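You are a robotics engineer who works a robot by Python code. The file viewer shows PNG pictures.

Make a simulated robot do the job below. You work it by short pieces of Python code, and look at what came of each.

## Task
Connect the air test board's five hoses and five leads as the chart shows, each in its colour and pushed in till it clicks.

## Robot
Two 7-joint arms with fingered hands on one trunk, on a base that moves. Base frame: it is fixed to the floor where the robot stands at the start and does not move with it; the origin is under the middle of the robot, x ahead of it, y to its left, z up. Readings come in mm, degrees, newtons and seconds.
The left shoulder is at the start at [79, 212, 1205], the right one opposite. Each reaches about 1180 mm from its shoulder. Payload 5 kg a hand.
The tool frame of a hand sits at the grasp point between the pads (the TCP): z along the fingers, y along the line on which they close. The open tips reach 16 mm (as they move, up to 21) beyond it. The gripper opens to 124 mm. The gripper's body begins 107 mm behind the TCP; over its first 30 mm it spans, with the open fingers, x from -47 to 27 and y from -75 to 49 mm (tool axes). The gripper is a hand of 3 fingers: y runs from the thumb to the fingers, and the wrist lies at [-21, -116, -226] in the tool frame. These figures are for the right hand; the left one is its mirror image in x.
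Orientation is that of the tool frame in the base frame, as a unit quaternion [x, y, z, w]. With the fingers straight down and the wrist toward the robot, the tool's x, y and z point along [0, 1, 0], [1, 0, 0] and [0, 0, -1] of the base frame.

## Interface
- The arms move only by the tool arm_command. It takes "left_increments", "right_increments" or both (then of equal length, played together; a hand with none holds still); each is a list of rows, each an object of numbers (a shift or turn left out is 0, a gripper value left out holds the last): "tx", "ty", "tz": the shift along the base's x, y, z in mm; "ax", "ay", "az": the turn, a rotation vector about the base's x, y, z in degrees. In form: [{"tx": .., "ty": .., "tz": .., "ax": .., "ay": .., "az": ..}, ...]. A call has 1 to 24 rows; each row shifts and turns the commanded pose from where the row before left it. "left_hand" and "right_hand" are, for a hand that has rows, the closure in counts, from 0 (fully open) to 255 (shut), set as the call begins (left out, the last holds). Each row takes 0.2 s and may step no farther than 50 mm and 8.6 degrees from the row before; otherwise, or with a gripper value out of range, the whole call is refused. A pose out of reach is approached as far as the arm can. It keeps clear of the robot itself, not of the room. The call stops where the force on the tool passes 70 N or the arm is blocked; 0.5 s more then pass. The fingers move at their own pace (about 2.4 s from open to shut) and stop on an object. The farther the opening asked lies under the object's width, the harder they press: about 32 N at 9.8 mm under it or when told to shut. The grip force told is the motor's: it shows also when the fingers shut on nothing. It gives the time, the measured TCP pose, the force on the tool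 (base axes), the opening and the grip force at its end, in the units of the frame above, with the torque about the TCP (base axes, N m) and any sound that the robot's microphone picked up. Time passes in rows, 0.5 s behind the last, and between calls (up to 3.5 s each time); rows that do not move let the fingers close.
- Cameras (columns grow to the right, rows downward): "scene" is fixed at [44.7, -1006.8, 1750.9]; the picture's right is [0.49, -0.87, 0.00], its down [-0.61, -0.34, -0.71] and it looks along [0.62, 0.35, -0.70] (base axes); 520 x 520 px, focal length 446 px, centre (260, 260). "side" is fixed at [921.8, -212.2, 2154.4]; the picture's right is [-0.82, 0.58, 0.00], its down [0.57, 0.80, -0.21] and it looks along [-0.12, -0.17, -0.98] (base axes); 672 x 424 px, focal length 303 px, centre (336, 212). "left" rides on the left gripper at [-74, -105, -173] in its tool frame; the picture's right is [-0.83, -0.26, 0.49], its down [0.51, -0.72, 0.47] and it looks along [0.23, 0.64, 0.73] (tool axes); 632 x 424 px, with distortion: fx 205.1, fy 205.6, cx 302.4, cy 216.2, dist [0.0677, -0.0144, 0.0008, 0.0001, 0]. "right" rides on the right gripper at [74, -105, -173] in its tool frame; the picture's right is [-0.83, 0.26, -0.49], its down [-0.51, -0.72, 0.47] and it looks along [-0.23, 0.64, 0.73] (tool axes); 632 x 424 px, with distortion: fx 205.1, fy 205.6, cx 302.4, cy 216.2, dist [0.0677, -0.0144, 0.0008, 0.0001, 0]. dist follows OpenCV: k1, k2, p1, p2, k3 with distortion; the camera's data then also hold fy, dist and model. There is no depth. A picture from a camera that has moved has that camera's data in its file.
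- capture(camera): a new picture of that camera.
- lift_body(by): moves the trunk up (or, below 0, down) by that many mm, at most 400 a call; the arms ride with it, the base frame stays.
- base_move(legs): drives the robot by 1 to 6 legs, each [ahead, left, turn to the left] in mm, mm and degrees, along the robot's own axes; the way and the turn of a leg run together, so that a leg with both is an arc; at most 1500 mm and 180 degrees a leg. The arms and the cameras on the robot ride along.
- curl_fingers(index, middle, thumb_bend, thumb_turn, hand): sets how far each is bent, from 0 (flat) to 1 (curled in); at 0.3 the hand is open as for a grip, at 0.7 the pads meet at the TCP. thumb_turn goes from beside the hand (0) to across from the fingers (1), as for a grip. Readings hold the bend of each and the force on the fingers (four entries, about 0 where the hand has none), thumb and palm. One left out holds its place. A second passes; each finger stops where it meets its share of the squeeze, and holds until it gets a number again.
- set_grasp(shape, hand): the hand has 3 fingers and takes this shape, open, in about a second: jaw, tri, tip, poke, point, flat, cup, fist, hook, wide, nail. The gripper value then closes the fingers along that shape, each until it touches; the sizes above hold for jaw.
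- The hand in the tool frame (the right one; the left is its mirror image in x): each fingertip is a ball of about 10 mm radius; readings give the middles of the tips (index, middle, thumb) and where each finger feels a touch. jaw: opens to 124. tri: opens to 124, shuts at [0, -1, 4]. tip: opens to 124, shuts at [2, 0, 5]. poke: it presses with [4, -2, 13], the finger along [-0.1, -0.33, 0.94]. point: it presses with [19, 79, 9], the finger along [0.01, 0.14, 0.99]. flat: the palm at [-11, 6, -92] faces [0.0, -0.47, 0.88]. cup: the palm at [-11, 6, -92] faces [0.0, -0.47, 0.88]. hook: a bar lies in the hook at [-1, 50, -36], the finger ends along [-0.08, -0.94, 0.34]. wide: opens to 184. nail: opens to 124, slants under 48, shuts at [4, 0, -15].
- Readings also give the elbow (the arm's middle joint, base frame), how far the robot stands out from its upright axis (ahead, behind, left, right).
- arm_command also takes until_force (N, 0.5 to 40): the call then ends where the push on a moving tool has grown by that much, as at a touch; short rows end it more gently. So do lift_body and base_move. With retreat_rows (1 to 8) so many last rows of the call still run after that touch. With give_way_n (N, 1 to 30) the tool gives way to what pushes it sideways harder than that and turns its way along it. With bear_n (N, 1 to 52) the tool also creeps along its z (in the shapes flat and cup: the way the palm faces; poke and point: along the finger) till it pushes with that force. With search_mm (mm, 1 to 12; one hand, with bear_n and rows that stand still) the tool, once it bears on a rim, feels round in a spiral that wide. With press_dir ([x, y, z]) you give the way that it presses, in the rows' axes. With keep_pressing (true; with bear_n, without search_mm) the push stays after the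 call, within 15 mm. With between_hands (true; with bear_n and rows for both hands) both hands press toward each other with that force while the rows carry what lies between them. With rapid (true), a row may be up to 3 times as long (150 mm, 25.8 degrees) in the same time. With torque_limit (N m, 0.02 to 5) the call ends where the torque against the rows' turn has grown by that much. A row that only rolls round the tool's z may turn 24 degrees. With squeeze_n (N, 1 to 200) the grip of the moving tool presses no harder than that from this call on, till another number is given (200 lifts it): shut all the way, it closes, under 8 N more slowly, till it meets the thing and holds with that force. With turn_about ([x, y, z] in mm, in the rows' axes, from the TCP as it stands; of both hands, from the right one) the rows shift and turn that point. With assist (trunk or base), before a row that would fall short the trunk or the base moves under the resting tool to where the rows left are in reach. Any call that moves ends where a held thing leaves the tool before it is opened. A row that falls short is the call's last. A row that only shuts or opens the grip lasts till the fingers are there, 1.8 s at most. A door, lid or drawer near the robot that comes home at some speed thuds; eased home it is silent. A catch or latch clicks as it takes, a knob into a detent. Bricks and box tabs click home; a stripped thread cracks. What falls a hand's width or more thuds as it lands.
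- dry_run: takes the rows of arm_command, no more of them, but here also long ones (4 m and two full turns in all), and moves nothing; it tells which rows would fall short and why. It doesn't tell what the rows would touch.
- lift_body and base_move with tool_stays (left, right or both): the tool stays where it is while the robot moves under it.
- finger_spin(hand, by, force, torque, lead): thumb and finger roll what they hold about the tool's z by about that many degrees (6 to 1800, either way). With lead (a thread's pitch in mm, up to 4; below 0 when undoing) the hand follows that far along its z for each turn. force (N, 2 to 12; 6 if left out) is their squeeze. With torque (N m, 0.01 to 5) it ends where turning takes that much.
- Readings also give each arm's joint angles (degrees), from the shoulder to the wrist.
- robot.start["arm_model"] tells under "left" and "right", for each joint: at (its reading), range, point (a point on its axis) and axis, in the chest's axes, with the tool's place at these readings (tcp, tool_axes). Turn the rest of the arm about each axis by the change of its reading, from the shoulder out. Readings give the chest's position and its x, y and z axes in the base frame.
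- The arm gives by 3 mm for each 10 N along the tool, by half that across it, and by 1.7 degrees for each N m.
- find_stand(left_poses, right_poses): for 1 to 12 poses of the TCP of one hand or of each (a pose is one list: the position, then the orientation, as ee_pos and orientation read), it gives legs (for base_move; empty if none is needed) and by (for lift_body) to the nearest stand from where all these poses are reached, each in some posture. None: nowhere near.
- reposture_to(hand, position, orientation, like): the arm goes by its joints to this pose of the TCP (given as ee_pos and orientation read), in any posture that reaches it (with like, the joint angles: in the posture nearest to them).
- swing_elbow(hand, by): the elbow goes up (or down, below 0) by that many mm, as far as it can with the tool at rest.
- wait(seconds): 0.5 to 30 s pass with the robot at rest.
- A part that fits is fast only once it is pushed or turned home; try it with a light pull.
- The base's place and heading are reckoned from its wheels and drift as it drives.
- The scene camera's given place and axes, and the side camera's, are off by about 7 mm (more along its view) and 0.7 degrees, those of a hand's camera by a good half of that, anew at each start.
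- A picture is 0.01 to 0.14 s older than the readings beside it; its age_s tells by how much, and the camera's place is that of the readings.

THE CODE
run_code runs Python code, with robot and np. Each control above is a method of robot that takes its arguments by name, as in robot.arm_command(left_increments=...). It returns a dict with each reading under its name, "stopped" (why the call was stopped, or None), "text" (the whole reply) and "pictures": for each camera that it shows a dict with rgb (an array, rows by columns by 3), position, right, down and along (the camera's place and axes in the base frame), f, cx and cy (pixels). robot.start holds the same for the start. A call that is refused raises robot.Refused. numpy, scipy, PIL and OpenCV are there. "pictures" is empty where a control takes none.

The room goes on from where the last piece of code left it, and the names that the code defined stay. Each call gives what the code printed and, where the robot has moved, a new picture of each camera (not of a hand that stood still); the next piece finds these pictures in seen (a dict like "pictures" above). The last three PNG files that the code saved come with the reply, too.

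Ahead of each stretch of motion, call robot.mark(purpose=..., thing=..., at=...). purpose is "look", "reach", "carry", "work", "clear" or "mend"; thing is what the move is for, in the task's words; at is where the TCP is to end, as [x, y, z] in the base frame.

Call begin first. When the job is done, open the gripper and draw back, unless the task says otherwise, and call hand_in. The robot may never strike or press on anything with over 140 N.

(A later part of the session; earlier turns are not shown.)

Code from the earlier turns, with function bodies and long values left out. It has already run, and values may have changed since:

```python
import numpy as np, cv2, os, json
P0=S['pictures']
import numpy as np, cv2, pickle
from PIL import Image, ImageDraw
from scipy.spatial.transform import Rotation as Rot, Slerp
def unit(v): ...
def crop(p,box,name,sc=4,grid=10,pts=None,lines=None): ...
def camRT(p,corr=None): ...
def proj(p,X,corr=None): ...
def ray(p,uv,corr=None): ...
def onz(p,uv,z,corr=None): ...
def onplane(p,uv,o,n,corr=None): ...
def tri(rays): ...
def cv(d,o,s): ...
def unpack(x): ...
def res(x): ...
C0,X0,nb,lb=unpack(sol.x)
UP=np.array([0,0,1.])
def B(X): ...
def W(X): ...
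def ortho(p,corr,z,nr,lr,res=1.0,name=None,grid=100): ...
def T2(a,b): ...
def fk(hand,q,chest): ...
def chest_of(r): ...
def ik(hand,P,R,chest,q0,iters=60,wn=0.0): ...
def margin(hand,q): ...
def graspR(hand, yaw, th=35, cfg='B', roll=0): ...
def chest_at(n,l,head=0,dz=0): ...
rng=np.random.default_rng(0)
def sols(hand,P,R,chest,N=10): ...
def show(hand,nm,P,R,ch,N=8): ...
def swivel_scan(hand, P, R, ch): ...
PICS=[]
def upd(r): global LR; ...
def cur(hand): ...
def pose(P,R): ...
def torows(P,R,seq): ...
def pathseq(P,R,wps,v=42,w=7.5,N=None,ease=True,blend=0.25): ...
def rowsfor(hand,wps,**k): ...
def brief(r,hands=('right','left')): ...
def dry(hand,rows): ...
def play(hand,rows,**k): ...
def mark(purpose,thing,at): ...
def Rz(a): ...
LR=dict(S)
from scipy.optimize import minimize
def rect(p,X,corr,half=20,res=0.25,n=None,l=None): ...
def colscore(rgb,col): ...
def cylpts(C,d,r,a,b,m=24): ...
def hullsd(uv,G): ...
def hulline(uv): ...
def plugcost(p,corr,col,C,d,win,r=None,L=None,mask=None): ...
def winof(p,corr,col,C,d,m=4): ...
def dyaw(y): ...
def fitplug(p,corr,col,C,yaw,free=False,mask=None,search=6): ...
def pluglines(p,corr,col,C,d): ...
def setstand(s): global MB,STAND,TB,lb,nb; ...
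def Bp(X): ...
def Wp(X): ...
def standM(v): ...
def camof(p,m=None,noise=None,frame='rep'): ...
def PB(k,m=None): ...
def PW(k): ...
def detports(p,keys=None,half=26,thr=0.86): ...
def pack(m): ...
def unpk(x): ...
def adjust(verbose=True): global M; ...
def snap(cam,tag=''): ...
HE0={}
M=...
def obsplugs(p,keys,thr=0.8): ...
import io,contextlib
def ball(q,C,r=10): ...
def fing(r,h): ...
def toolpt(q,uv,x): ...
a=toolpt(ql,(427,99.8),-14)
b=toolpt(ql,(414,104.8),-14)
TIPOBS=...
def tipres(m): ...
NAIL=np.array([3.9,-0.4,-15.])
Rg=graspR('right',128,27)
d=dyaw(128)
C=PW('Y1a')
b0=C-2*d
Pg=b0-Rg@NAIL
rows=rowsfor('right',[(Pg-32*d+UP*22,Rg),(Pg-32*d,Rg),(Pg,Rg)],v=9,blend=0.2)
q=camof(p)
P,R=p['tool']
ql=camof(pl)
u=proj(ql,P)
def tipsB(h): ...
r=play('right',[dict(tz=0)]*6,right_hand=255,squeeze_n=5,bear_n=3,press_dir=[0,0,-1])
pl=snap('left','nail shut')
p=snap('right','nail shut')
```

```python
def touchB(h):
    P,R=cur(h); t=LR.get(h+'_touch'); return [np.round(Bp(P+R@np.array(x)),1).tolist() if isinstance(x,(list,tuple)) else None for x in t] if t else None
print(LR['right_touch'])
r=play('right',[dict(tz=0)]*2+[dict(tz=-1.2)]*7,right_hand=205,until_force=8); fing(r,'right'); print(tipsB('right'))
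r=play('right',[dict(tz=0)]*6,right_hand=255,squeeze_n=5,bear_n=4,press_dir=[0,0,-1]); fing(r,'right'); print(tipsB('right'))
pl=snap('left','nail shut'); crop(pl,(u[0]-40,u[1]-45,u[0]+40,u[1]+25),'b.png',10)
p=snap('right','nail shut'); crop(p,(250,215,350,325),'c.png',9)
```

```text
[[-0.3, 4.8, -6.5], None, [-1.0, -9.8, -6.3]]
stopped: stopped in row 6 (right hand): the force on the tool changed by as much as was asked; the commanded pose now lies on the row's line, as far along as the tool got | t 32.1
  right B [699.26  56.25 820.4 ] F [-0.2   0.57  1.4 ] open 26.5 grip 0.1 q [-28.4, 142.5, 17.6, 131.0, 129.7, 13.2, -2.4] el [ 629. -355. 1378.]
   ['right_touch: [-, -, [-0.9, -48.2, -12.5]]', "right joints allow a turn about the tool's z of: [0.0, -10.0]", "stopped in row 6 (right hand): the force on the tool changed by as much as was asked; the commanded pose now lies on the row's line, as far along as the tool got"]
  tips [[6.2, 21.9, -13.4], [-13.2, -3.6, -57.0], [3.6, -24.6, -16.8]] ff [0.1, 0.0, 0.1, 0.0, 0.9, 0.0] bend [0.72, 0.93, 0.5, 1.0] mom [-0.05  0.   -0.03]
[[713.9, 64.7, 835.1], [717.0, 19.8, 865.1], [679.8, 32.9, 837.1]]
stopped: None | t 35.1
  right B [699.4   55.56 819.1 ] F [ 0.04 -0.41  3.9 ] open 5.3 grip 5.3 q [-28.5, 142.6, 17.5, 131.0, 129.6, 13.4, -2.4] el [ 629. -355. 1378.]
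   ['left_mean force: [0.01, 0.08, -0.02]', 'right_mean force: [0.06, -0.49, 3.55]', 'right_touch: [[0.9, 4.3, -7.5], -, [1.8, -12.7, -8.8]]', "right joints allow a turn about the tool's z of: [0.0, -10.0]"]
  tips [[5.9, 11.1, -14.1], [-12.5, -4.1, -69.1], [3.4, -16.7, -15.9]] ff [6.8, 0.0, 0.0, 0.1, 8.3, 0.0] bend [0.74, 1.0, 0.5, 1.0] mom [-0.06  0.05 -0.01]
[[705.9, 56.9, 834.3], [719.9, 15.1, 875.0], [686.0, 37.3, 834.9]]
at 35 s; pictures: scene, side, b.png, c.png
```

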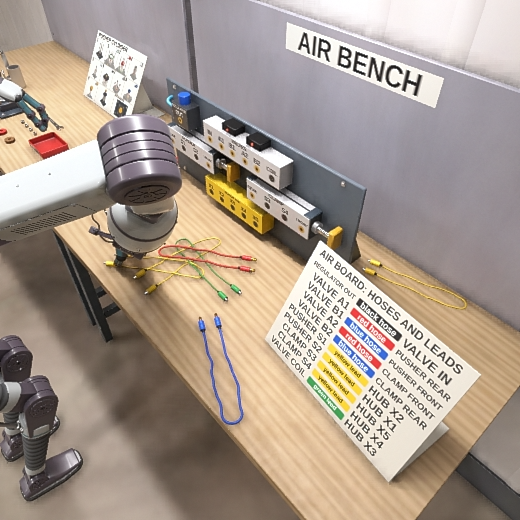

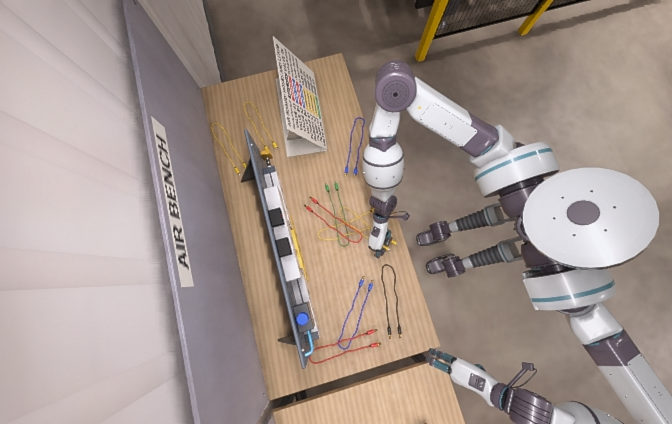

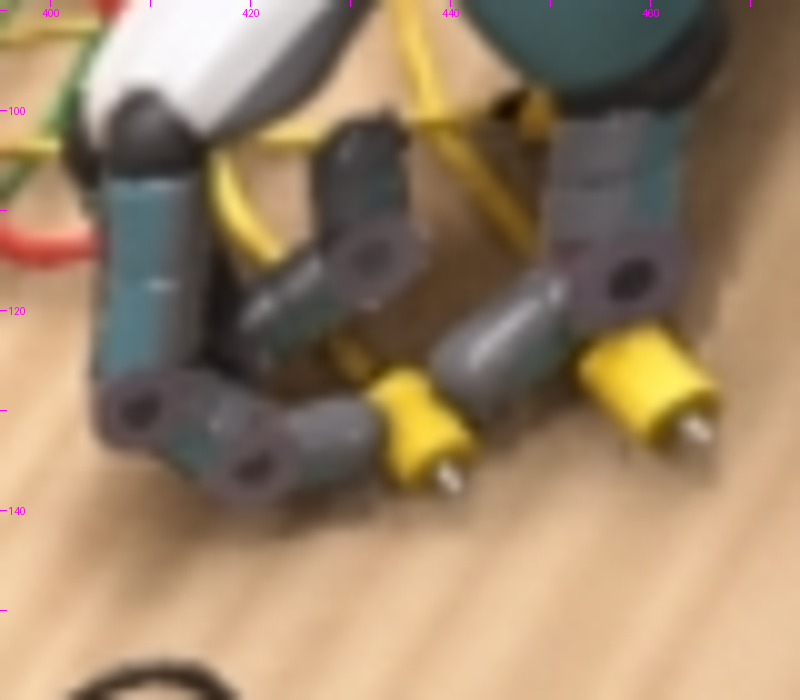

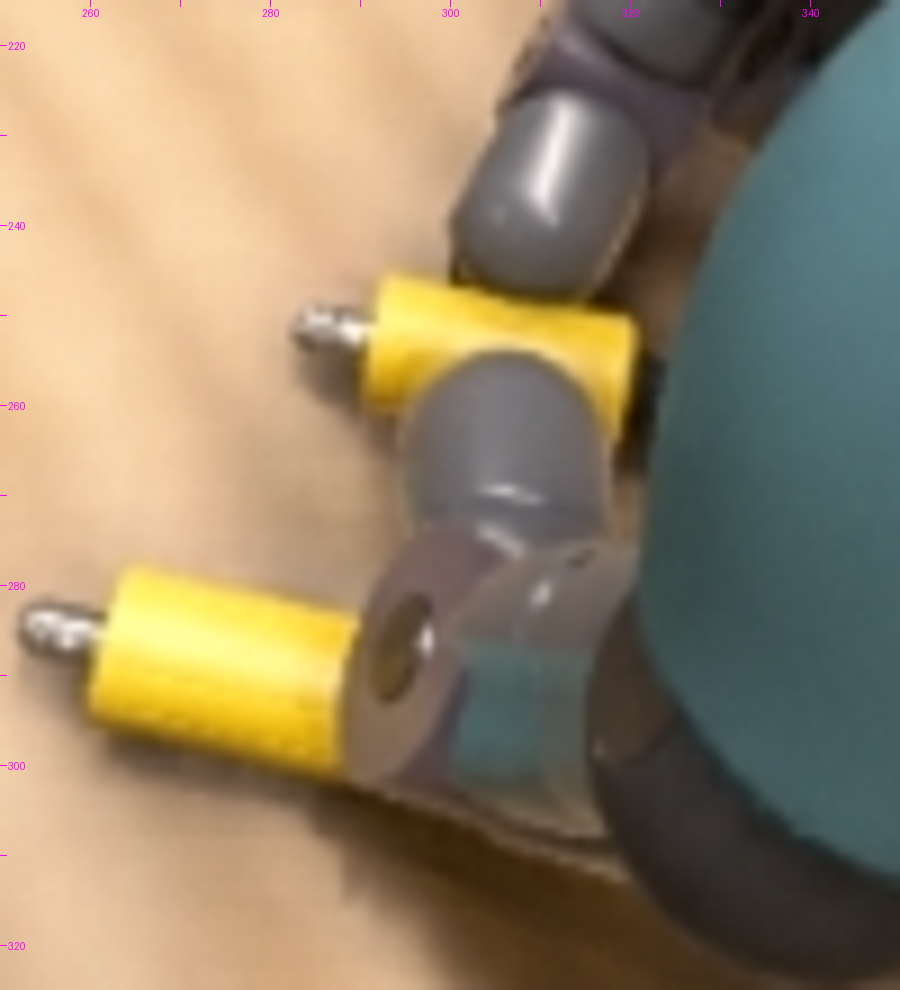

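```python
mark('carry','yellow lead to HUB X1',PW('X1')-15*nb)
r=play('right',[dict(tz=4)]+[dict(tz=8)]*5+[dict(tz=4)]); fing(r,'right'); print(tipsB('right'),touchB('right'))
P,R=cur('right')
pl=snap('left','lifted'); ql=camof(pl); u=proj(ql,P); crop(pl,(u[0]-40,u[1]-45,u[0]+40,u[1]+25),'b.png',10)
p=snap('right','lifted'); crop(p,(250,215,350,325),'c.png',9)
```

```text
stopped: None | t 37.0
  right B [698.61  55.39 866.5 ] F [-0.02 -0.54 -0.8 ] open 4.9 grip 4.9 q [-21.8, 141.2, 17.2, 133.7, 130.1, 9.7, -0.1] el [ 604. -367. 1410.]
   ['right_touch: [[0.5, 4.9, -7.6], -, [3.0, -10.0, -8.2]]', "right joints allow a turn about the tool's z of: [0.0, -200.0]"]
  tips [[5.9, 11.1, -14.1], [-12.5, -4.1, -69.1], [3.4, -16.7, -15.9]] ff [5.9, 0.1, 0.0, 0.0, 5.7, 0.0] bend [0.74, 1.0, 0.5, 1.0] mom [-0.02 -0.01 -0.02]
[[705.1, 56.7, 881.7], [719.0, 14.8, 922.3], [685.2, 37.1, 882.3]] [[701.4, 51.4, 873.5], None, [688.5, 43.7, 875.2]]
at 37 s; pictures: scene, right, side, b.png, c.png
```

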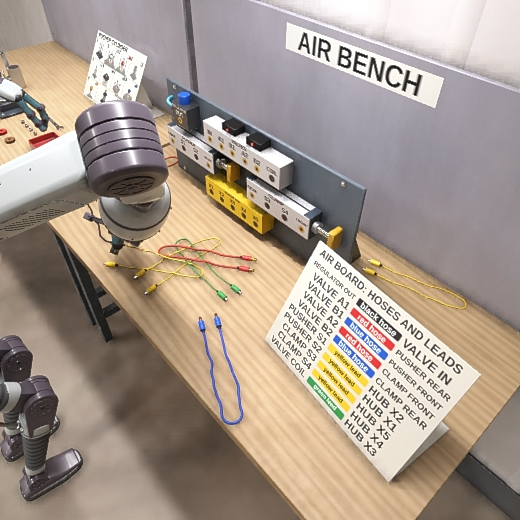

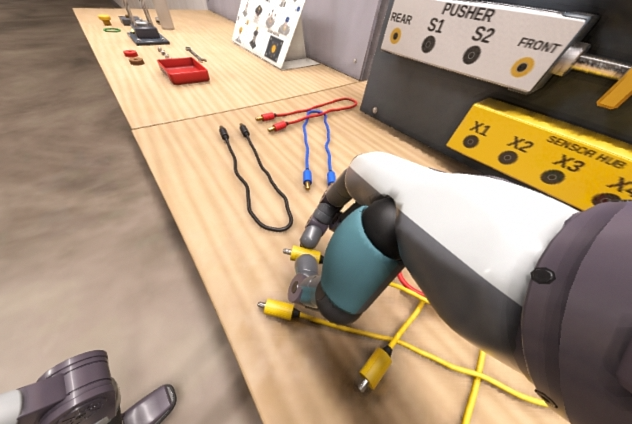

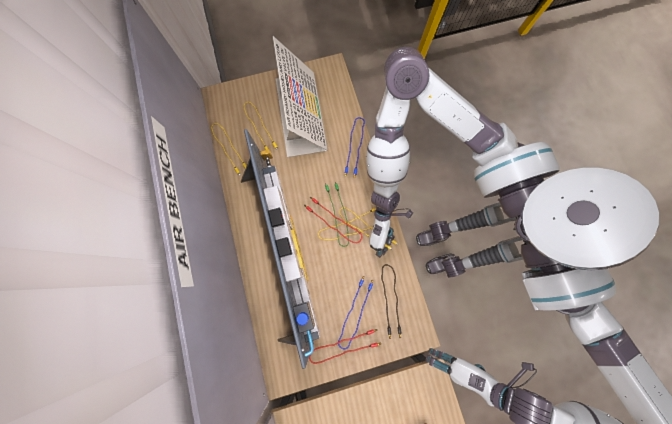

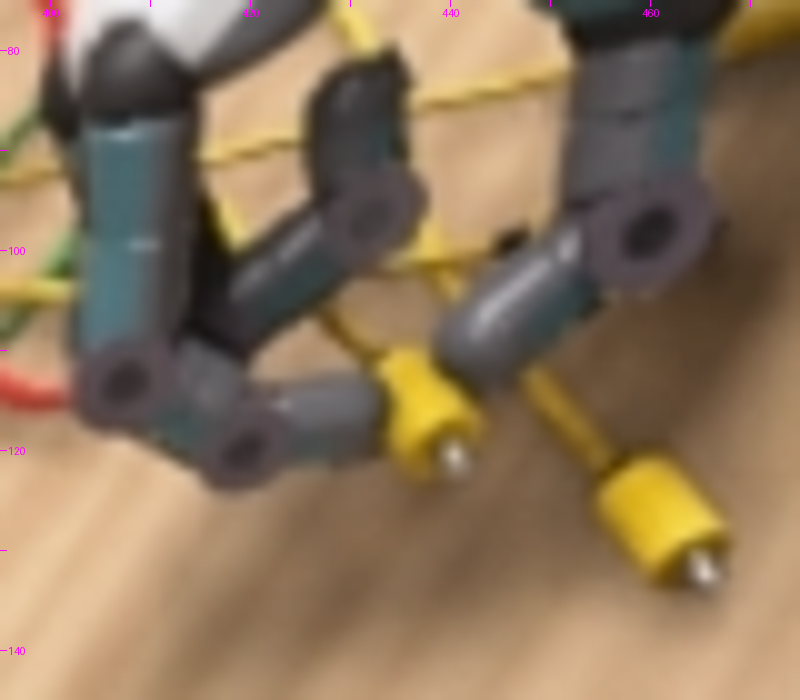

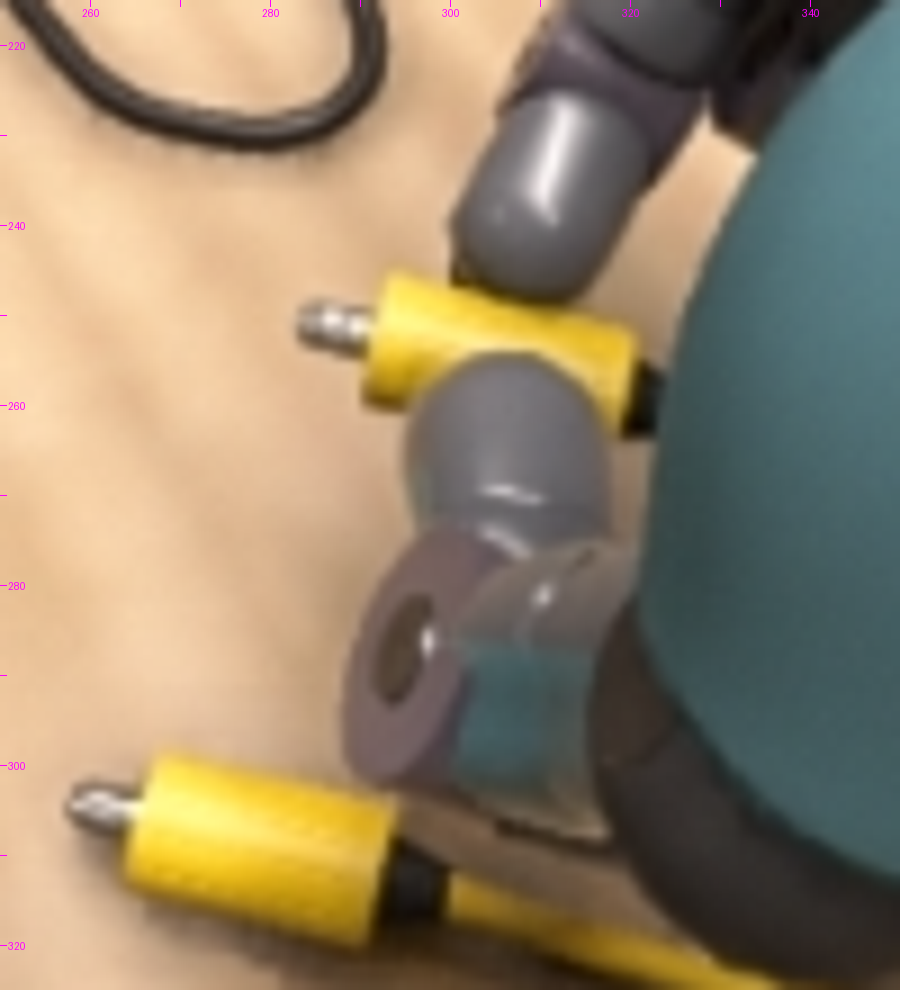

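```python
lib6=r'''
from scipy.ndimage import map_coordinates, gaussian_filter
DIM=dict(Y=[7.5,26.5,2.5,9.0],R=[7.2,27,4,15]); DIM['G']=DIM['Y']; DIM['B']=DIM['R']; DIM['K']=DIM['R']
def plugshape(q,C,d,dim):
    r,L,pr,pl=dim
    body=proj(q,cylpts(C,d,r,-L/2,L/2,20))
    pin=proj(q,np.vstack([cylpts(C,d,pr,L/2,L/2+pl-pr*0.7,12),cylpts(C,d,pr*0.55,L/2+pl-0.01,L/2+pl,12)]))
    return body,pin
def pluglines(q,corr,col,C,d): return [hulline(h) for h in plugshape(q,C,d,DIM[col])]
def resample(h,N):
    s=np.r_[0,np.cumsum(np.linalg.norm(np.diff(h,axis=0),axis=1))]; u=(np.arange(N)+.5)/N*s[-1]
    i=np.searchsorted(s,u)-1; t=(h[i+1]-h[i])/(s[i+1]-s[i])[:,None]
    return h[i]+t*(u-s[i])[:,None],np.c_[t[:,1],-t[:,0]],s[-1]/N
def occluders(q,hand,tool,tips):
    P,R=tool; cam=camRT(q)[1]; sx=1 if hand=='right' else -1; I,T=np.array(tips[0]),np.array(tips[2])
    caps=[(T,T+[0,-25,-10],11),(T+[0,-25,-10],T+[0,-30,-50],14),(I,I+[sx*1.5,20,-5],9),(I+[sx*1.5,20,-5],I+[sx*3,37,-31],11)]
    S=np.vstack([[np.r_[P+R@(a+(b-a)*s),r] for s in np.linspace(0,1,7)] for a,b,r in caps])
    return S
def prep(q):
    if 'f32' not in q: q['f32']=[gaussian_filter(q['rgb'][...,k].astype(float),0.45) for k in range(3)]
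    return q
def edgescore(q,C,d,dim,occ=None,h=0.7):
    body,pin=plugshape(q,C,d,dim); tot=0; cam=camRT(q)[1]; boot=proj(q,cylpts(C,d,3.5,-dim[1]/2-8,-dim[1]/2,8))
    for hull,others,N in ((body,(pin,boot),90),(pin,(body,),44)):
        X,Nn,ds=resample(hulline(hull),N); w=np.ones(N)
        for o in others: w*=np.clip(hullsd(o,X)/0.7+0.3,0,1)
        if occ is not None:
            _,D=ray(q,X); v=occ[:,:3]-cam; al=D@v.T; pd=np.sqrt(np.maximum((v*v).sum(1)-al*al,0))
            front=np.linalg.norm(v,axis=1)<np.linalg.norm(C-cam)+4
            if front.any(): w*=np.clip((pd-occ[:,3])[:,front].min(1)/1.0,0,1)
        A=(X+Nn*h-.5)[:,::-1].T; Bq=(X-Nn*h-.5)[:,::-1].T
        g=np.sqrt(sum((map_coordinates(f,A,order=1,mode='nearest')-map_coordinates(f,Bq,order=1,mode='nearest'))**2 for f in q['f32']))
        tot+=(w*(np.sqrt(g+4)-4.5)).sum()*ds*(1.3 if hull is pin else 1)
    return tot
def nm(f,k,step=1.0,it=2):
    x=np.zeros(k)
    for i in range(it):
        o=minimize(f,x,method='Nelder-Mead',options=dict(initial_simplex=x+np.vstack([np.zeros(k),np.eye(k)*step*(1 if i%2==0 else -0.6)]),xatol=0.03,fatol=0.02,maxfev=500)); x=o.x
    return x,-o.fun
def tablefit(q,col,C,yaw,occ=None,colour=True):
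    prep(q)
    if colour: C,yaw,c=fitplug(q,None,col,C,yaw)
    x,s=nm(lambda x:-edgescore(q,C+[x[0],x[1],0],dyaw(yaw+3*x[2]),DIM[col],occ),3)
    return C+[x[0],x[1],0],yaw+3*x[2],s
def axis_tool(hand,pitch,yaw):
    sx=1 if hand=='right' else -1; a,b=np.radians([pitch,yaw])
    return np.array([sx*np.cos(a)*np.cos(b),np.sin(b),np.sin(a)*np.cos(b)])
def handfit(hand,col,pics,pitch0=25,s0=3.0,yaw0=0,sp=6,sy=4,tool=None):
    P,R=tool or cur(hand); tips=LR[hand+'_fingertips']; mid=(np.array(tips[0])+np.array(tips[2]))/2+np.array([-2.5*(1 if hand=='right' else -1),0.3,7.0])
    qs=[prep(camof(p)) for p in pics]; oc=[occluders(q,hand,(P,R),tips) for q in qs]; k=len(qs)
    def geo(x):
        a=axis_tool(hand,pitch0+3*x[3],yaw0+3*x[4]); e=unit(np.cross(a,[0,1,0])); return mid+a*(s0+x[0])+np.array([0,x[1],0])+e*x[2],a
    def f(x):
        c,a=geo(x); s=0
        for j,q in enumerate(qs):
            off=np.zeros(3) if j==0 else camRT(q)[0][:,:2]@x[5+2*(j-1):7+2*(j-1)]
            s+=edgescore(q,P+R@c+off,R@a,DIM[col],oc[j])
        return -s+3*((x[1]/0.8)**2+(x[2]/1.2)**2+(3*x[3]/sp)**2+(3*x[4]/sy)**2+(x[5:]**2).sum()/1.5**2)
    best=None
    for s in (0,-3,3):
        x0=np.zeros(5+2*(k-1)); x0[0]=s; x,v=nm(lambda x:f(x+x0),len(x0),1.0,2)
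        if best is None or v>best[1]: best=(x+x0,v)
    x=best[0]; c,a=geo(x); ims=[]
    for j,q in enumerate(qs):
        off=np.zeros(3) if j==0 else camRT(q)[0][:,:2]@x[5+2*(j-1):7+2*(j-1)]
        u=proj(q,P+R@(c+a*4)); hw=max(14,32*q['f']/((P-camRT(q)[1])@q['along'])); hw=int(hw)
        ims.append(crop(q,(int(u[0])-hw,int(u[1])-hw,int(u[0])+hw,int(u[1])+hw),None,300/hw,lines=pluglines(q,None,col,P+R@c+off,R@a)).resize((600,600)))
    Image.fromarray(np.hstack([np.array(i) for i in ims])).save('fit.png')
    print('in hand: centre',c,'pitch %.1f yaw %.1f s %.1f'%(pitch0+3*x[3],yaw0+3*x[4],s0+x[0]),'dy,de',x[1:3],'camoff',x[5:],'score',round(best[1]))
    return c,a
'''
exec(lib6); open('lib6.py','w').write(lib6)
for k in (p,pl): k['obs']=detports(k)
PRI=[tipres,lambda m:(m['zp'][0]-827.8)/0.25]; adjust(); print(tipres(M))
q=prep(camof(p,noise=p['noise']))
C1,y1,s=tablefit(q,'Y',onz(q,np.array([278.5,309.]),827.8),130); print(Bp(C1),y1,s)
x,s=nm(lambda x:-edgescore(q,C1+[x[0],x[1],0],dyaw(y1+3*x[2]),np.array(DIM['Y'])+x[3:]*[.3,1,.3,1]),7,1,4); print(x,np.array(DIM['Y'])+x[3:]*[.3,1,.3,1],s)
crop(p,(250,290,310,330),'a.png',14,lines=[hulline(h) for h in plugshape(q,C1+[x[0],x[1],0],dyaw(y1+3*x[2]),np.array(DIM['Y'])+x[3:]*[.3,1,.3,1])])
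c,a=handfit('right','Y',[p,pl])
```

```text
rms 0.58 he {'left': array([ 0.32, -0.74,  3.65,  0.02, -0.15, -0.1 ]), 'right': array([-0.77, -1.95, -1.12, -0.05,  0.11, -0.24])} stand {0: array([-19.39,   1.87,   1.17]), 1: array([-19.41,  -2.04,  -3.29])} z [1081.35  981.21  881.09] [827.49]
   right preY1a 12 noise [ 0.43 -0.11 -0.11  0.01 -0.03 -0.04] bad [('B1a', np.float64(4.2)), ('B1b', np.float64(3.8))]
   right Y1a+18 8 noise [ 0.1  -0.34  0.3  -0.06 -0.04 -0.03] bad []
   right nail open 8 noise [ 0.11  0.31 -0.04 -0.04  0.01  0.06] bad []
   left nail open 19 noise [-0.09 -0.03  0.02  0.01 -0.    0.01] bad [('Y1a', np.float64(3.0))]
   left lifted 17 noise [ 0.07 -0.08 -0.11  0.    0.    0.01] bad []
   right lifted 7 noise [-0.4   0.11 -0.31  0.06  0.06  0.  ] bad []
[np.float64(-0.823351757407441), np.float64(-0.23447134921687915), np.float64(0.43759029610985833), np.float64(-0.6753183377669205)]
[652.95  35.46 827.8 ] 129.90509431130863 283.0859333502123
[ 0.01 -0.29  0.02 -1.57  1.25 -1.62  0.38] [ 7.03 27.75  2.01  9.38] 340.26555143325754
in hand: centre [ 2.98 -3.62 -6.15] pitch 23.0 yaw -3.9 s 1.5 dy,de [-1.02  1.38] camoff [-0.15  0.92] score 329
at 37 s; pictures: a.png, fit.png
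```

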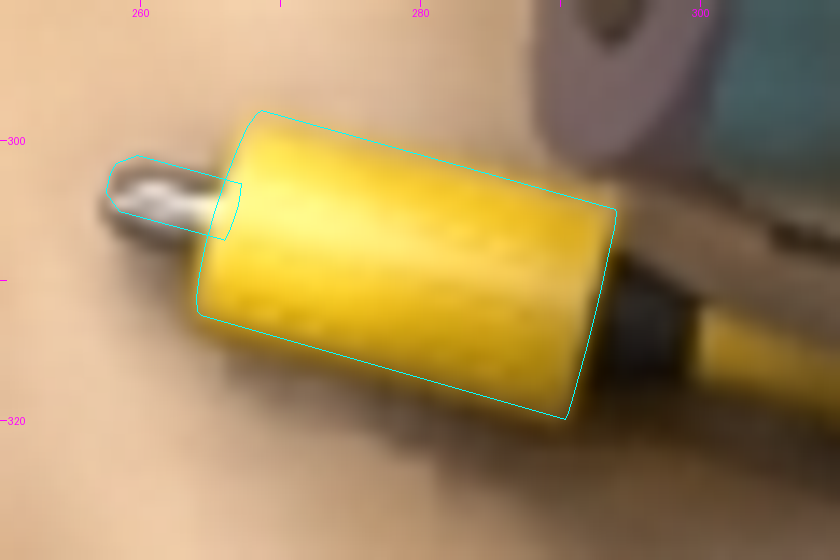

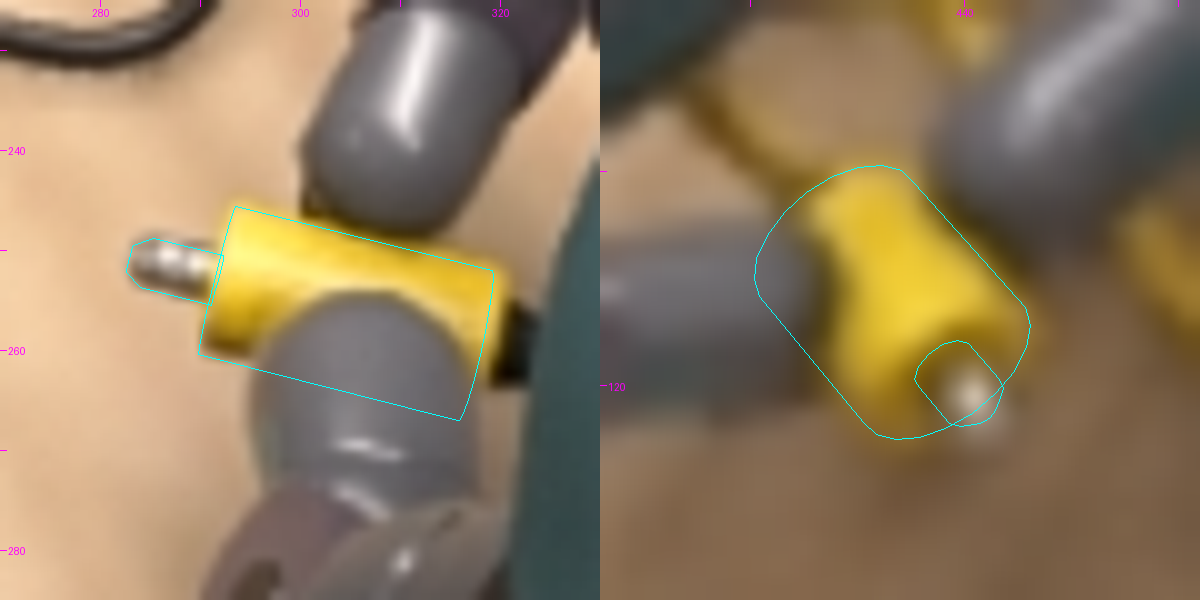

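```python
DIM['Y']=DIM['G']=[7.3,28,2.4,9.5]
c,a=handfit('right','Y',[p,pl])
def insR(hand,a,roll,yaw=0,pitch=0):
    y=unit(np.array([0,1,0.])-a*a[1]); F=np.array([a,y,np.cross(a,y)]).T
    sg=-1 if hand=='right' else 1; ro=np.radians(roll); d=dyaw(yaw); l=np.cross(UP,d)
    yw=sg*l*np.cos(ro)-UP*np.sin(ro); G=np.array([d,yw,np.cross(d,yw)]).T
    return Rot.from_rotvec(l*np.radians(pitch)).as_matrix()@G@F.T
def inspose(hand,port,c,a,col,roll,gap,off=(0,0)):
    R=insR(hand,a,roll); tip=c+a*(DIM[col][1]/2+DIM[col][3])
    return PW(port)-gap*nb+off[0]*lb+off[1]*UP-R@tip,R
def camclear(hand,P,R): return np.round(Bp(P+R@np.array([77*(1 if hand=='right' else -1),-113,-182.])))
Pi,Ri=inspose('right','X1',c,a,'Y',12,30); Pf,_=inspose('right','X1',c,a,'Y',12,-9.5); print('camera body at home',camclear('right',Pf,Ri))
P,R=cur('right')
Rm=insR('right',a,6,60)
rows=rowsfor('right',[(Wp([800,75,915]),Rm),(Pi-35*nb+UP*8,Ri),(Pi,Ri)],v=32,w=7)
t=dry('right',rows)
```

```text
in hand: centre [ 2.2  -3.56 -6.79] pitch 28.2 yaw -1.4 s 0.6 dy,de [-1.04  1.04] camoff [ 0.61 -0.43] score 365
camera body at home [1022.  133. 1090.]
dry right 22 : right hand would fall short: row 5, 6, 7, 8, 9, 10, 11, 12, 13, 14, 15, 16, 17, 18, 19, 20 (row 5: joint 2, 5 at its end (1 is at the shoulder); short by 8.0 mm and 5.0 degrees; another posture of the arm reaches the last pose; with assist the robot looks for a place from which the rows are in reach)
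right fingertips at the last pose, as now bent (base frame): [[958.0, -283.0, 885.0], [921.0, -262.0, 928.0], [965.0, -256.0, 892.0]]
at 37 s; pictures: scene, side, fit.png
```

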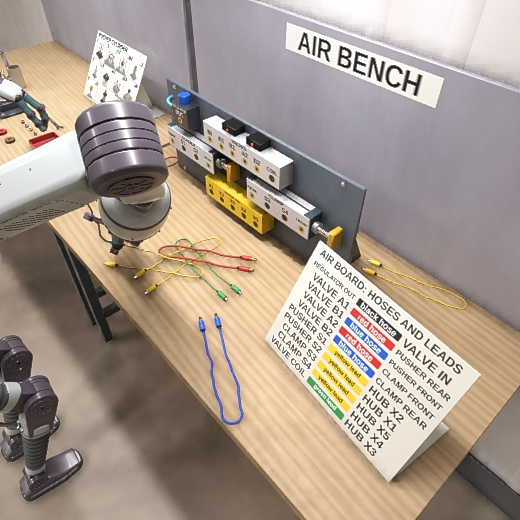

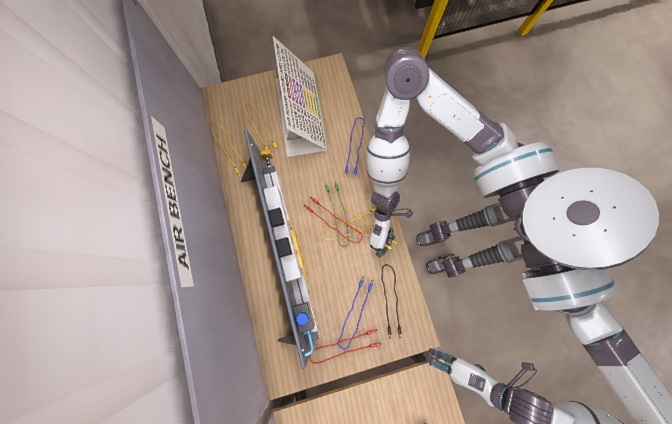

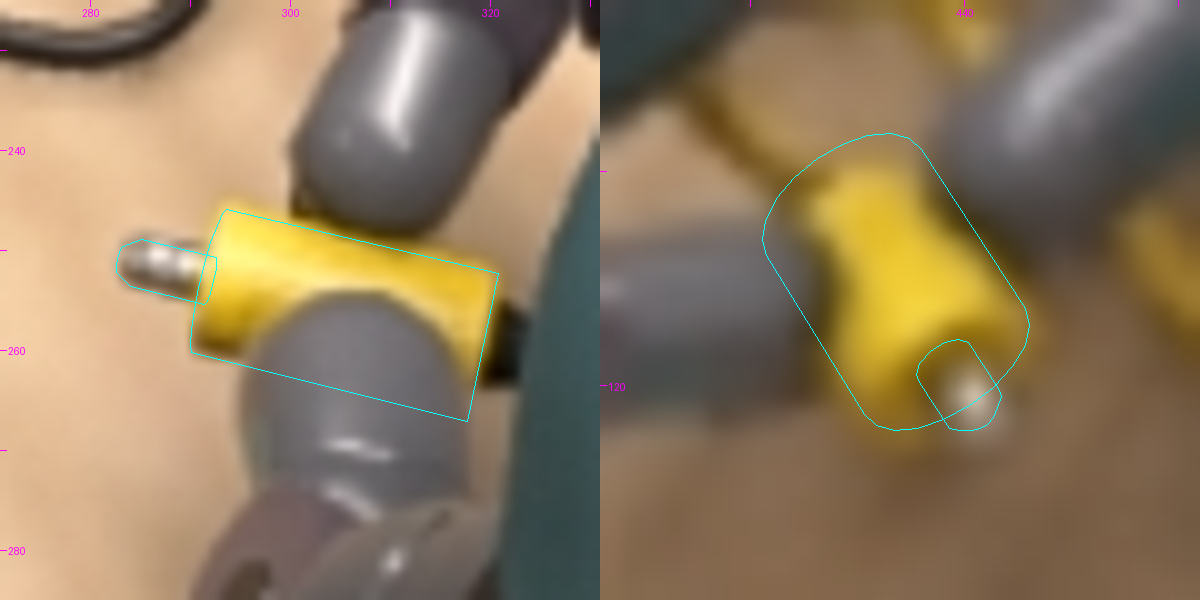

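```python
def ik_j3(hand,P,R,ch,q0,j3,it=40):
    q=np.array(q0,float); q[2]=j3; idx=[0,1,3,4,5,6]
    for i in range(it):
        p,Rt,pts,axs=fk(hand,q,ch); e=np.r_[(P-p)/300,Rot.from_matrix(R@Rt.T).as_rotvec()]
        if np.linalg.norm(e)<1e-4: break
        J=np.vstack([np.cross(axs,p-pts).T/300,axs.T])[:,idx]; dq=J.T@np.linalg.solve(J@J.T+1e-4*np.eye(6),e)
        q[idx]+=np.degrees(dq*min(1,0.3/np.abs(dq).max()))
    return q,np.linalg.norm(e)
def scan(hand,P,R,ch,q0,steps=(14,14),dq=14):
    out=[]
    for sg,n in zip((1,-1),steps):
        q=np.array(q0,float); vprev=None
        for k in range(n):
            for i in range(30):
                p,Rt,pts,axs=fk(hand,q,ch); e=np.r_[(P-p)/300,Rot.from_matrix(R@Rt.T).as_rotvec()]
                J=np.vstack([np.cross(axs,p-pts).T/300,axs.T])
                if np.linalg.norm(e)<1e-4: break
                d=J.T@np.linalg.solve(J@J.T+1e-4*np.eye(6),e); q+=np.degrees(d*min(1,0.3/np.abs(d).max()))
            if k or sg>0: out.append((sg*k,q.copy(),Bp(pts[3])))
            v=np.linalg.svd(J)[2][-1]; v=v*sg*np.sign(v[0]) if vprev is None else v*np.sign(v@vprev); vprev=v; q=q+v*dq
    return sorted(out,key=lambda t:t[0])
ch=chest_of(LR)
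a=axis_tool('right',23,-3.5)
for roll in (12,30):
    Pi,Ri=inspose('right','X1',c,a,'Y',roll,0); print('roll',roll)
    for k,q_,el in scan('right',Pi,Ri,ch,[122,26,-107,103,56,-89,189],(4,8),18): print('  ',np.round(q_),np.round(el))
print('now'); P,R=cur('right')
for k,q_,el in scan('right',P,R,ch,LR['right_joint angles'],(10,10),22): print('  ',np.round(q_),np.round(el))
```

```text
roll 12
   [  76.    9.  -39.   91.    0. -124.  129.] [ 640. -130.  892.]
   [  80.   14.  -47.   91.   12. -123.  138.] [ 658. -168.  923.]
   [  86.   18.  -55.   91.   23. -121.  146.] [ 676. -199.  961.]
   [  92.   22.  -65.   91.   33. -117.  154.] [ 692. -224. 1006.]
   [ 100.   24.  -75.   91.   43. -113.  160.] [ 706. -241. 1055.]
   [ 107.   25.  -86.   91.   52. -107.  166.] [ 718. -249. 1108.]
   [ 115.   25.  -97.   91.   60. -100.  170.] [ 726. -248. 1164.]
   [ 124.   23. -108.   91.   68.  -93.  174.] [ 732. -236. 1220.]
   [ 131.   20. -119.   91.   75.  -85.  177.] [ 734. -214. 1276.]
   [ 138.   16. -130.   91.   83.  -77.  178.] [ 731. -180. 1328.]
   [ 144.   10. -140.   91.   91.  -68.  179.] [ 723. -135. 1374.]
roll 30
   [  72.   10.  -29.   95.   12. -118.  133.] [ 618. -141.  870.]
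   [  76.   16.  -37.   95.   23. -115.  141.] [ 634. -189.  900.]
   [  81.   22.  -46.   95.   33. -112.  149.] [ 649. -230.  938.]
   [  88.   26.  -56.   95.   42. -107.  156.] [ 664. -263.  983.]
   [  95.   30.  -67.   95.   50. -101.  162.] [ 677. -287. 1034.]
   [103.  32. -79.  95.  57. -95. 166.] [ 689. -302. 1088.]
   [112.  33. -90.  95.  64. -88. 170.] [ 698. -306. 1143.]
   [ 120.   32. -102.   95.   70.  -80.  173.] [ 705. -301. 1200.]
   [ 129.   30. -114.   95.   77.  -73.  176.] [ 710. -285. 1256.]
   [ 137.   26. -126.   95.   83.  -64.  177.] [ 711. -258. 1310.]
   [ 143.   20. -136.   95.   90.  -55.  178.] [ 710. -219. 1361.]
now
   [ -46.  118.   52.  134.  250.   22. -132.] [ 529. -488. 1240.]
   [ -37.  123.   40.  134.  245.   16. -123.] [ 548. -469. 1287.]
   [ -31.  127.   32.  134.  234.   11. -110.] [ 562. -449. 1323.]
   [-28. 130.  28. 134. 220.   8. -95.] [ 571. -434. 1344.]
   [-27. 132.  26. 134. 205.   7. -79.] [ 577. -424. 1357.]
   [-26. 134.  24. 134. 190.   6. -63.] [ 581. -415. 1367.]
   [-25. 135.  23. 134. 175.   6. -47.] [ 585. -407. 1376.]
   [-24. 136.  21. 134. 160.   6. -32.] [ 589. -398. 1385.]
   [-23. 138.  20. 134. 145.   7. -16.] [ 594. -387. 1396.]
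   [-22. 141.  17. 134. 130.  10.  -0.] [ 600. -370. 1410.]
   [-20. 146.  14. 134. 117.  14.  15.] [ 612. -337. 1434.]
   [-18. 155.   8. 134. 109.  23.  27.] [ 628. -276. 1467.]
   [-17. 167.   1. 134. 107.  36.  35.] [ 646. -182. 1494.]
   [-18. 181.  -6. 134. 107.  50.  41.] [ 656.  -73. 1498.]
   [-20. 195. -14. 134. 109.  64.  47.] [ 656.   35. 1474.]
   [-25. 207. -22. 134. 112.  77.  52.] [ 647.  130. 1426.]
   [-32. 218. -33. 134. 116.  90.  58.] [ 630.  204. 1361.]
   [-41. 227. -45. 134. 121. 100.  63.] [ 609.  255. 1292.]
   [-52. 233. -59. 134. 125. 108.  69.] [ 588.  284. 1227.]
at 37 s; pictures: none, as the robot has not moved
```

```python
P,R=cur('right')
mark('carry','yellow lead to HUB X1',PW('X1')-15*nb)
Pl=Wp([720,40,980])
r=play('right',rowsfor('right',[(Pl,R)],v=30),squeeze_n=10); fing(r,'right')
p=snap('right','lift10'); crop(p,(270,230,340,290),'c.png',9)
Pi,Ri=inspose('right','X1',c,a,'Y',12,30)
Pv=Wp([810,60,990])
q_,e=ik('right',Pv,Ri,chest_of(LR),[115,28,-97,100,-120,92,-10]); print(q_,e)
try:
    r=upd(robot.reposture_to(hand='right',position=list(map(float,Pv)),orientation=pose(Pv,Ri)[3:],like=list(map(float,q_)))); brief(r,('right',)); fing(r,'right')
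    p=snap('right','reposture'); crop(p,(270,230,340,290),'a.png',9)
except robot.Refused as e: print('refused',e)
```

```text
stopped: None | t 38.9
  right B [721.27  43.74 980.  ] F [ 1.29  0.24 -0.2 ] open 4.2 grip 4.7 q [-8.3, 132.9, 21.8, 133.6, 135.7, -8.2, 0.7] el [ 518. -415. 1444.]
   ['right_touch: [[2.0, 3.8, -7.1], -, [0.3, -10.1, -8.5]]', "right joints allow a turn about the tool's z of: [10.0, -210.0]"]
  tips [[5.5, 11.1, -12.9], [-13.4, -3.6, -68.0], [3.4, -16.7, -15.9]] ff [5.7, 0.0, 0.1, 0.1, 5.7, 0.0] bend [0.74, 0.99, 0.5, 1.0] mom [-0.03  0.01  0.03]
[ 124.75   32.69  -93.58  126.15 -102.94  115.     13.89] 0.020006165244528473
refused it found no way there; nothing moved
at 39 s; pictures: scene, right, side, c.png
```

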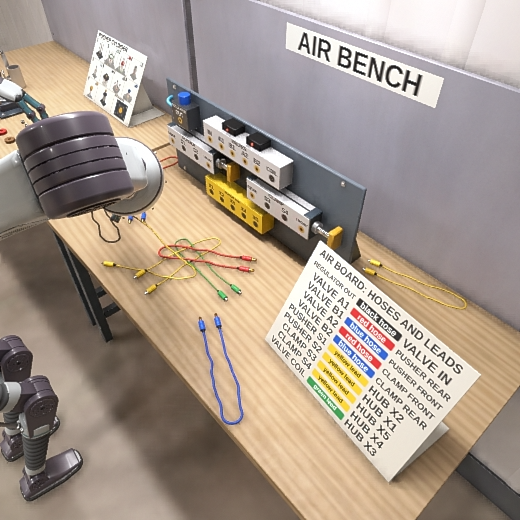

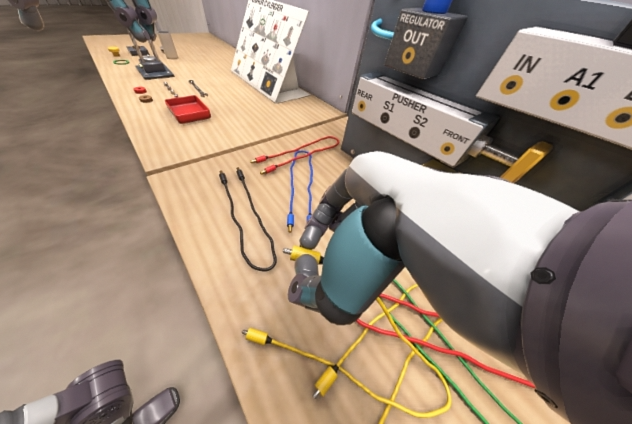

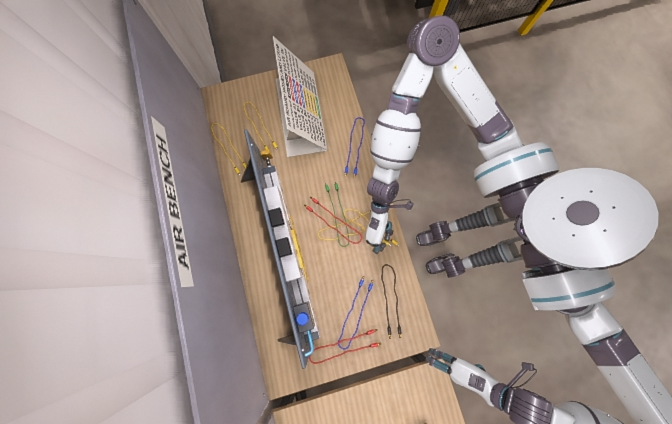

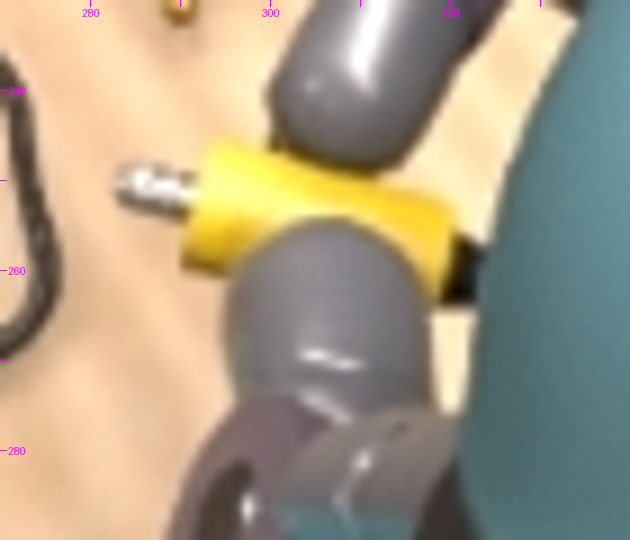

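```python
pl=snap('left','lift10')
c,a=handfit('right','Y',[p,pl],pitch0=20,s0=1)
shut=[k for k in PICS if k['tag']=='nail shut' and k['cam']=='right'][-1]; lifted=[k for k in PICS if k['tag']=='lifted' and k['cam']=='right'][-1]
ims=[np.array(crop(k,(275,235,330,275),None,9)) for k in (shut,lifted,p)]
Image.fromarray(np.hstack(ims)).save('a.png')
os.rename('fit.png','b.png')
handfit('right','Y',[shut],pitch0=27,s0=1,sp=0.3,tool=shut['tool'])
```

```text
in hand: centre [ 2.07 -3.31 -5.64] pitch 20.8 yaw -4.1 s 0.7 dy,de [-0.76  1.6 ] camoff [-0.23  0.58] score 413
in hand: centre [ 2.48 -2.47 -6.84] pitch 27.2 yaw -1.5 s 0.7 dy,de [0.05 0.25] camoff [] score 228
at 39 s; pictures: b.png, a.png, fit.png
```

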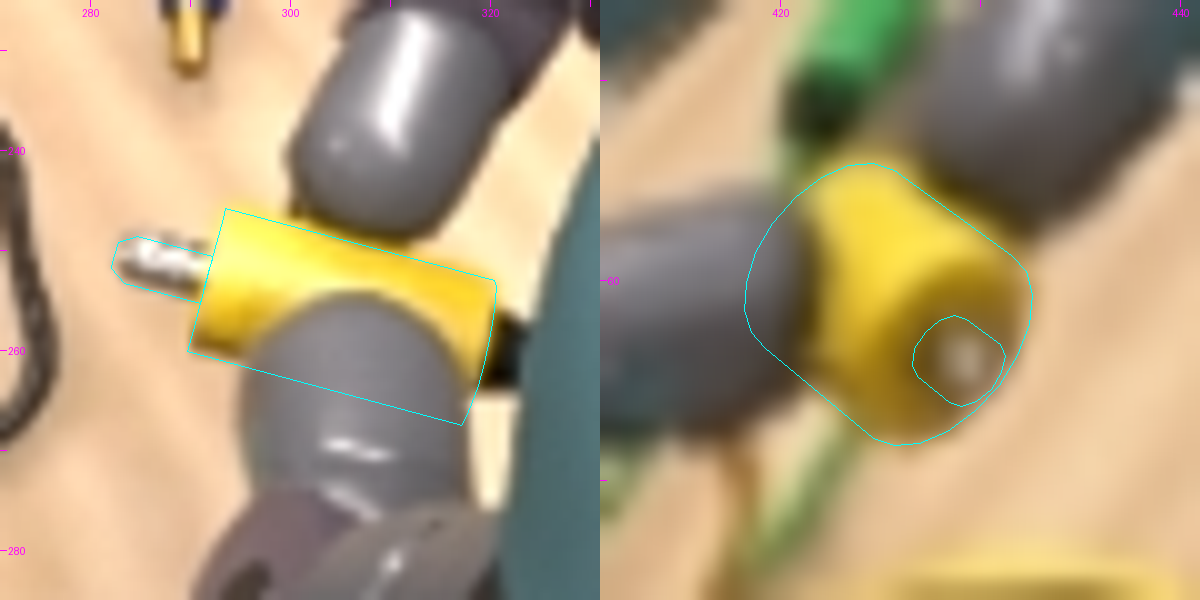

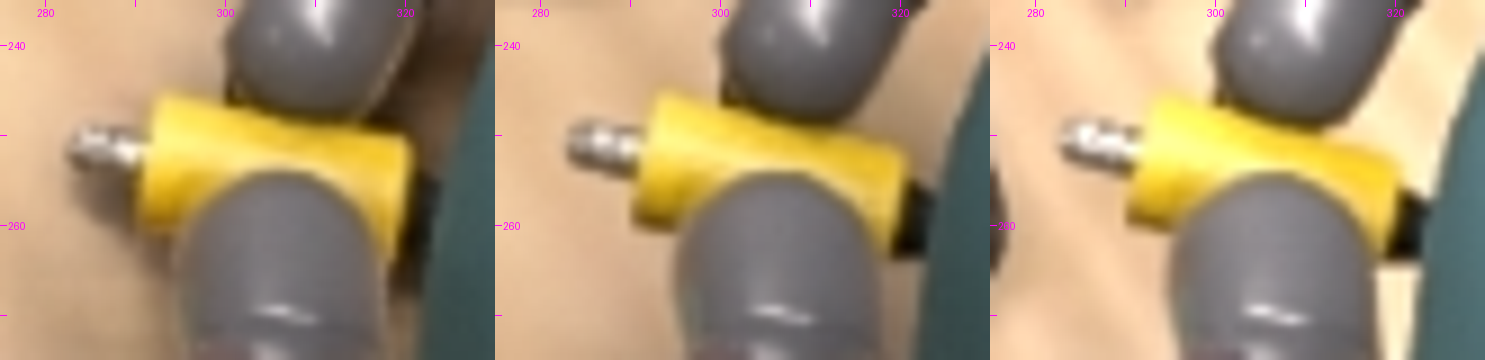

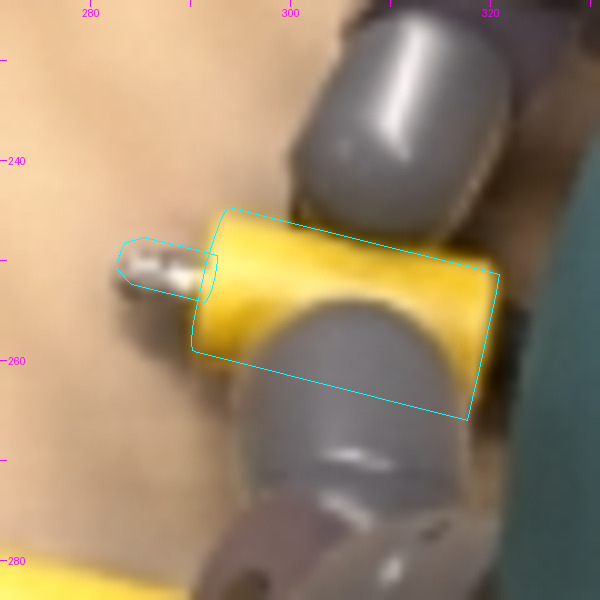

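```python
ch=chest_of(LR); q0=np.array(LR['right_joint angles']); P,R=cur('right')
def jdev(hand,q0,q1,ch):
    Ps=np.array([fk(hand,q0+(q1-q0)*s,ch)[0] for s in np.linspace(0,1,15)]); A,Bq=Ps[0],Ps[-1]
    t=np.clip((Ps-A)@(Bq-A)/max(1e-6,(Bq-A)@(Bq-A)),0,1); return np.linalg.norm(Ps-(A+t[:,None]*(Bq-A)),axis=1).max(),min(A[2],Bq[2])-Ps[:,2].min(),Bp(Ps)
for roll in (15,30,40):
    Pi,Ri=inspose('right','S2',c,a,'Y',roll,0); print('roll',roll,camclear('right',Pi,Ri))
    for k,q_,el in scan('right',Pi,Ri,ch,[122,26,-107,103,-124,89,9],(3,3),22): print('  ',np.round(q_),np.round(el),np.round(jdev('right',q0,q_,ch)[:2]))
res=[]
for i in range(300):
    Pv=Wp([rng.uniform(600,880),rng.uniform(-200,100),rng.uniform(930,1050)]); yw=rng.uniform(20,130); ro=rng.uniform(0,40); pt=rng.uniform(-25,5)
    Rv=insR('right',a,ro,yw,pt); q_,e=ik_j3('right',Pv,Rv,ch,[90,45,-80,120,-100,50,-yw],rng.uniform(-110,-30))
    if e<1e-3 and margin('right',q_)>12 and q_[5]>20:
        dv,sk,_=jdev('right',q0,q_,ch); res.append((dv,sk,Bp(Pv),yw,ro,pt,q_))
res.sort(key=lambda t:t[0]+2*max(0,t[1]-30))
for t in res[:10]: print(np.round(t[:2]),np.round(t[2]),np.round(t[3:6]),np.round(t[6]))
```

```text
roll 15 [1042.  191. 1194.]
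   [ 110.   18.  -76.   88. -125.  117.  -17.] [ 741. -192. 1127.] [337.  88.]
   [ 119.   19.  -88.   88. -114.  108.  -12.] [ 745. -201. 1194.] [338.  78.]
   [ 129.   19. -102.   88. -103.   99.   -8.] [ 742. -195. 1264.] [337.  70.]
   [ 138.   16. -115.   88.  -93.   89.   -7.] [ 732. -173. 1332.] [334.  68.]
   [ 147.   10. -128.   88.  -83.   78.   -7.] [ 716. -135. 1394.] [331.  72.]
roll 30 [1042.  134. 1201.]
   [ 106.   23.  -70.   92. -120.  107.  -14.] [ 724. -235. 1105.] [336.  54.]
   [ 116.   26.  -83.   92. -110.   98.  -10.] [ 728. -250. 1173.] [337.  45.]
   [ 126.   26.  -97.   92. -101.   89.   -8.] [ 727. -250. 1244.] [337.  43.]
   [ 136.   23. -111.   92.  -92.   79.   -6.] [ 720. -234. 1314.] [335.  43.]
   [ 145.   19. -124.   92.  -83.   68.   -7.] [ 708. -202. 1379.] [328.  47.]
roll 40 [1042.   95. 1198.]
   [ 103.   27.  -66.   94. -116.  100.  -14.] [ 710. -263. 1089.] [335.  36.]
   [ 113.   30.  -80.   94. -108.   91.  -10.] [ 714. -281. 1157.] [336.  32.]
   [124.  30. -94.  94. -99.  81.  -8.] [ 714. -284. 1227.] [338.  30.]
   [ 134.   28. -109.   94.  -91.   71.   -7.] [ 709. -272. 1297.] [337.  30.]
   [ 144.   24. -122.   94.  -82.   61.   -8.] [ 701. -244. 1363.] [332.  33.]
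[176.   0.] [ 746. -134. 1009.] [ 54.  40. -22.] [ 94.  90. -65. 131. -82.  54. -89.]
[180.   0.] [ 823. -148.  985.] [34. 31. -5.] [ 136.   76. -106.  128. -102.   72.  -54.]
[183.   0.] [ 841. -162.  989.] [80.  4. -3.] [ 104.   81.  -74.  128. -113.   59. -104.]
[185.   0.] [ 786. -168. 1005.] [ 83.  14. -18.] [  81.   89.  -52.  126.  -86.   49. -120.]
[186.   0.] [ 839. -100. 1027.] [ 87.   9. -12.] [  83.   73.  -45.  126. -102.   63. -112.]
[188.   0.] [ 819. -198. 1004.] [85.  4. -7.] [  81.   87.  -49.  126. -101.   52. -119.]
[188.   0.] [ 869.  -70. 1027.] [ 36.  18. -11.] [  99.   62.  -60.  130. -121.   92.  -49.]
[189.   0.] [ 874. -182. 1040.] [51.  3. -6.] [  80.   70.  -38.  130. -128.   88.  -78.]
[192.   0.] [ 836.  -57. 1006.] [53. 25. -0.] [ 134.   64. -101.  126. -101.   77.  -63.]
[193.   0.] [ 834. -176. 1040.] [ 67.  20. -16.] [  74.   80.  -35.  123.  -95.   66. -101.]
at 39 s; pictures: none, as the robot has not moved
```

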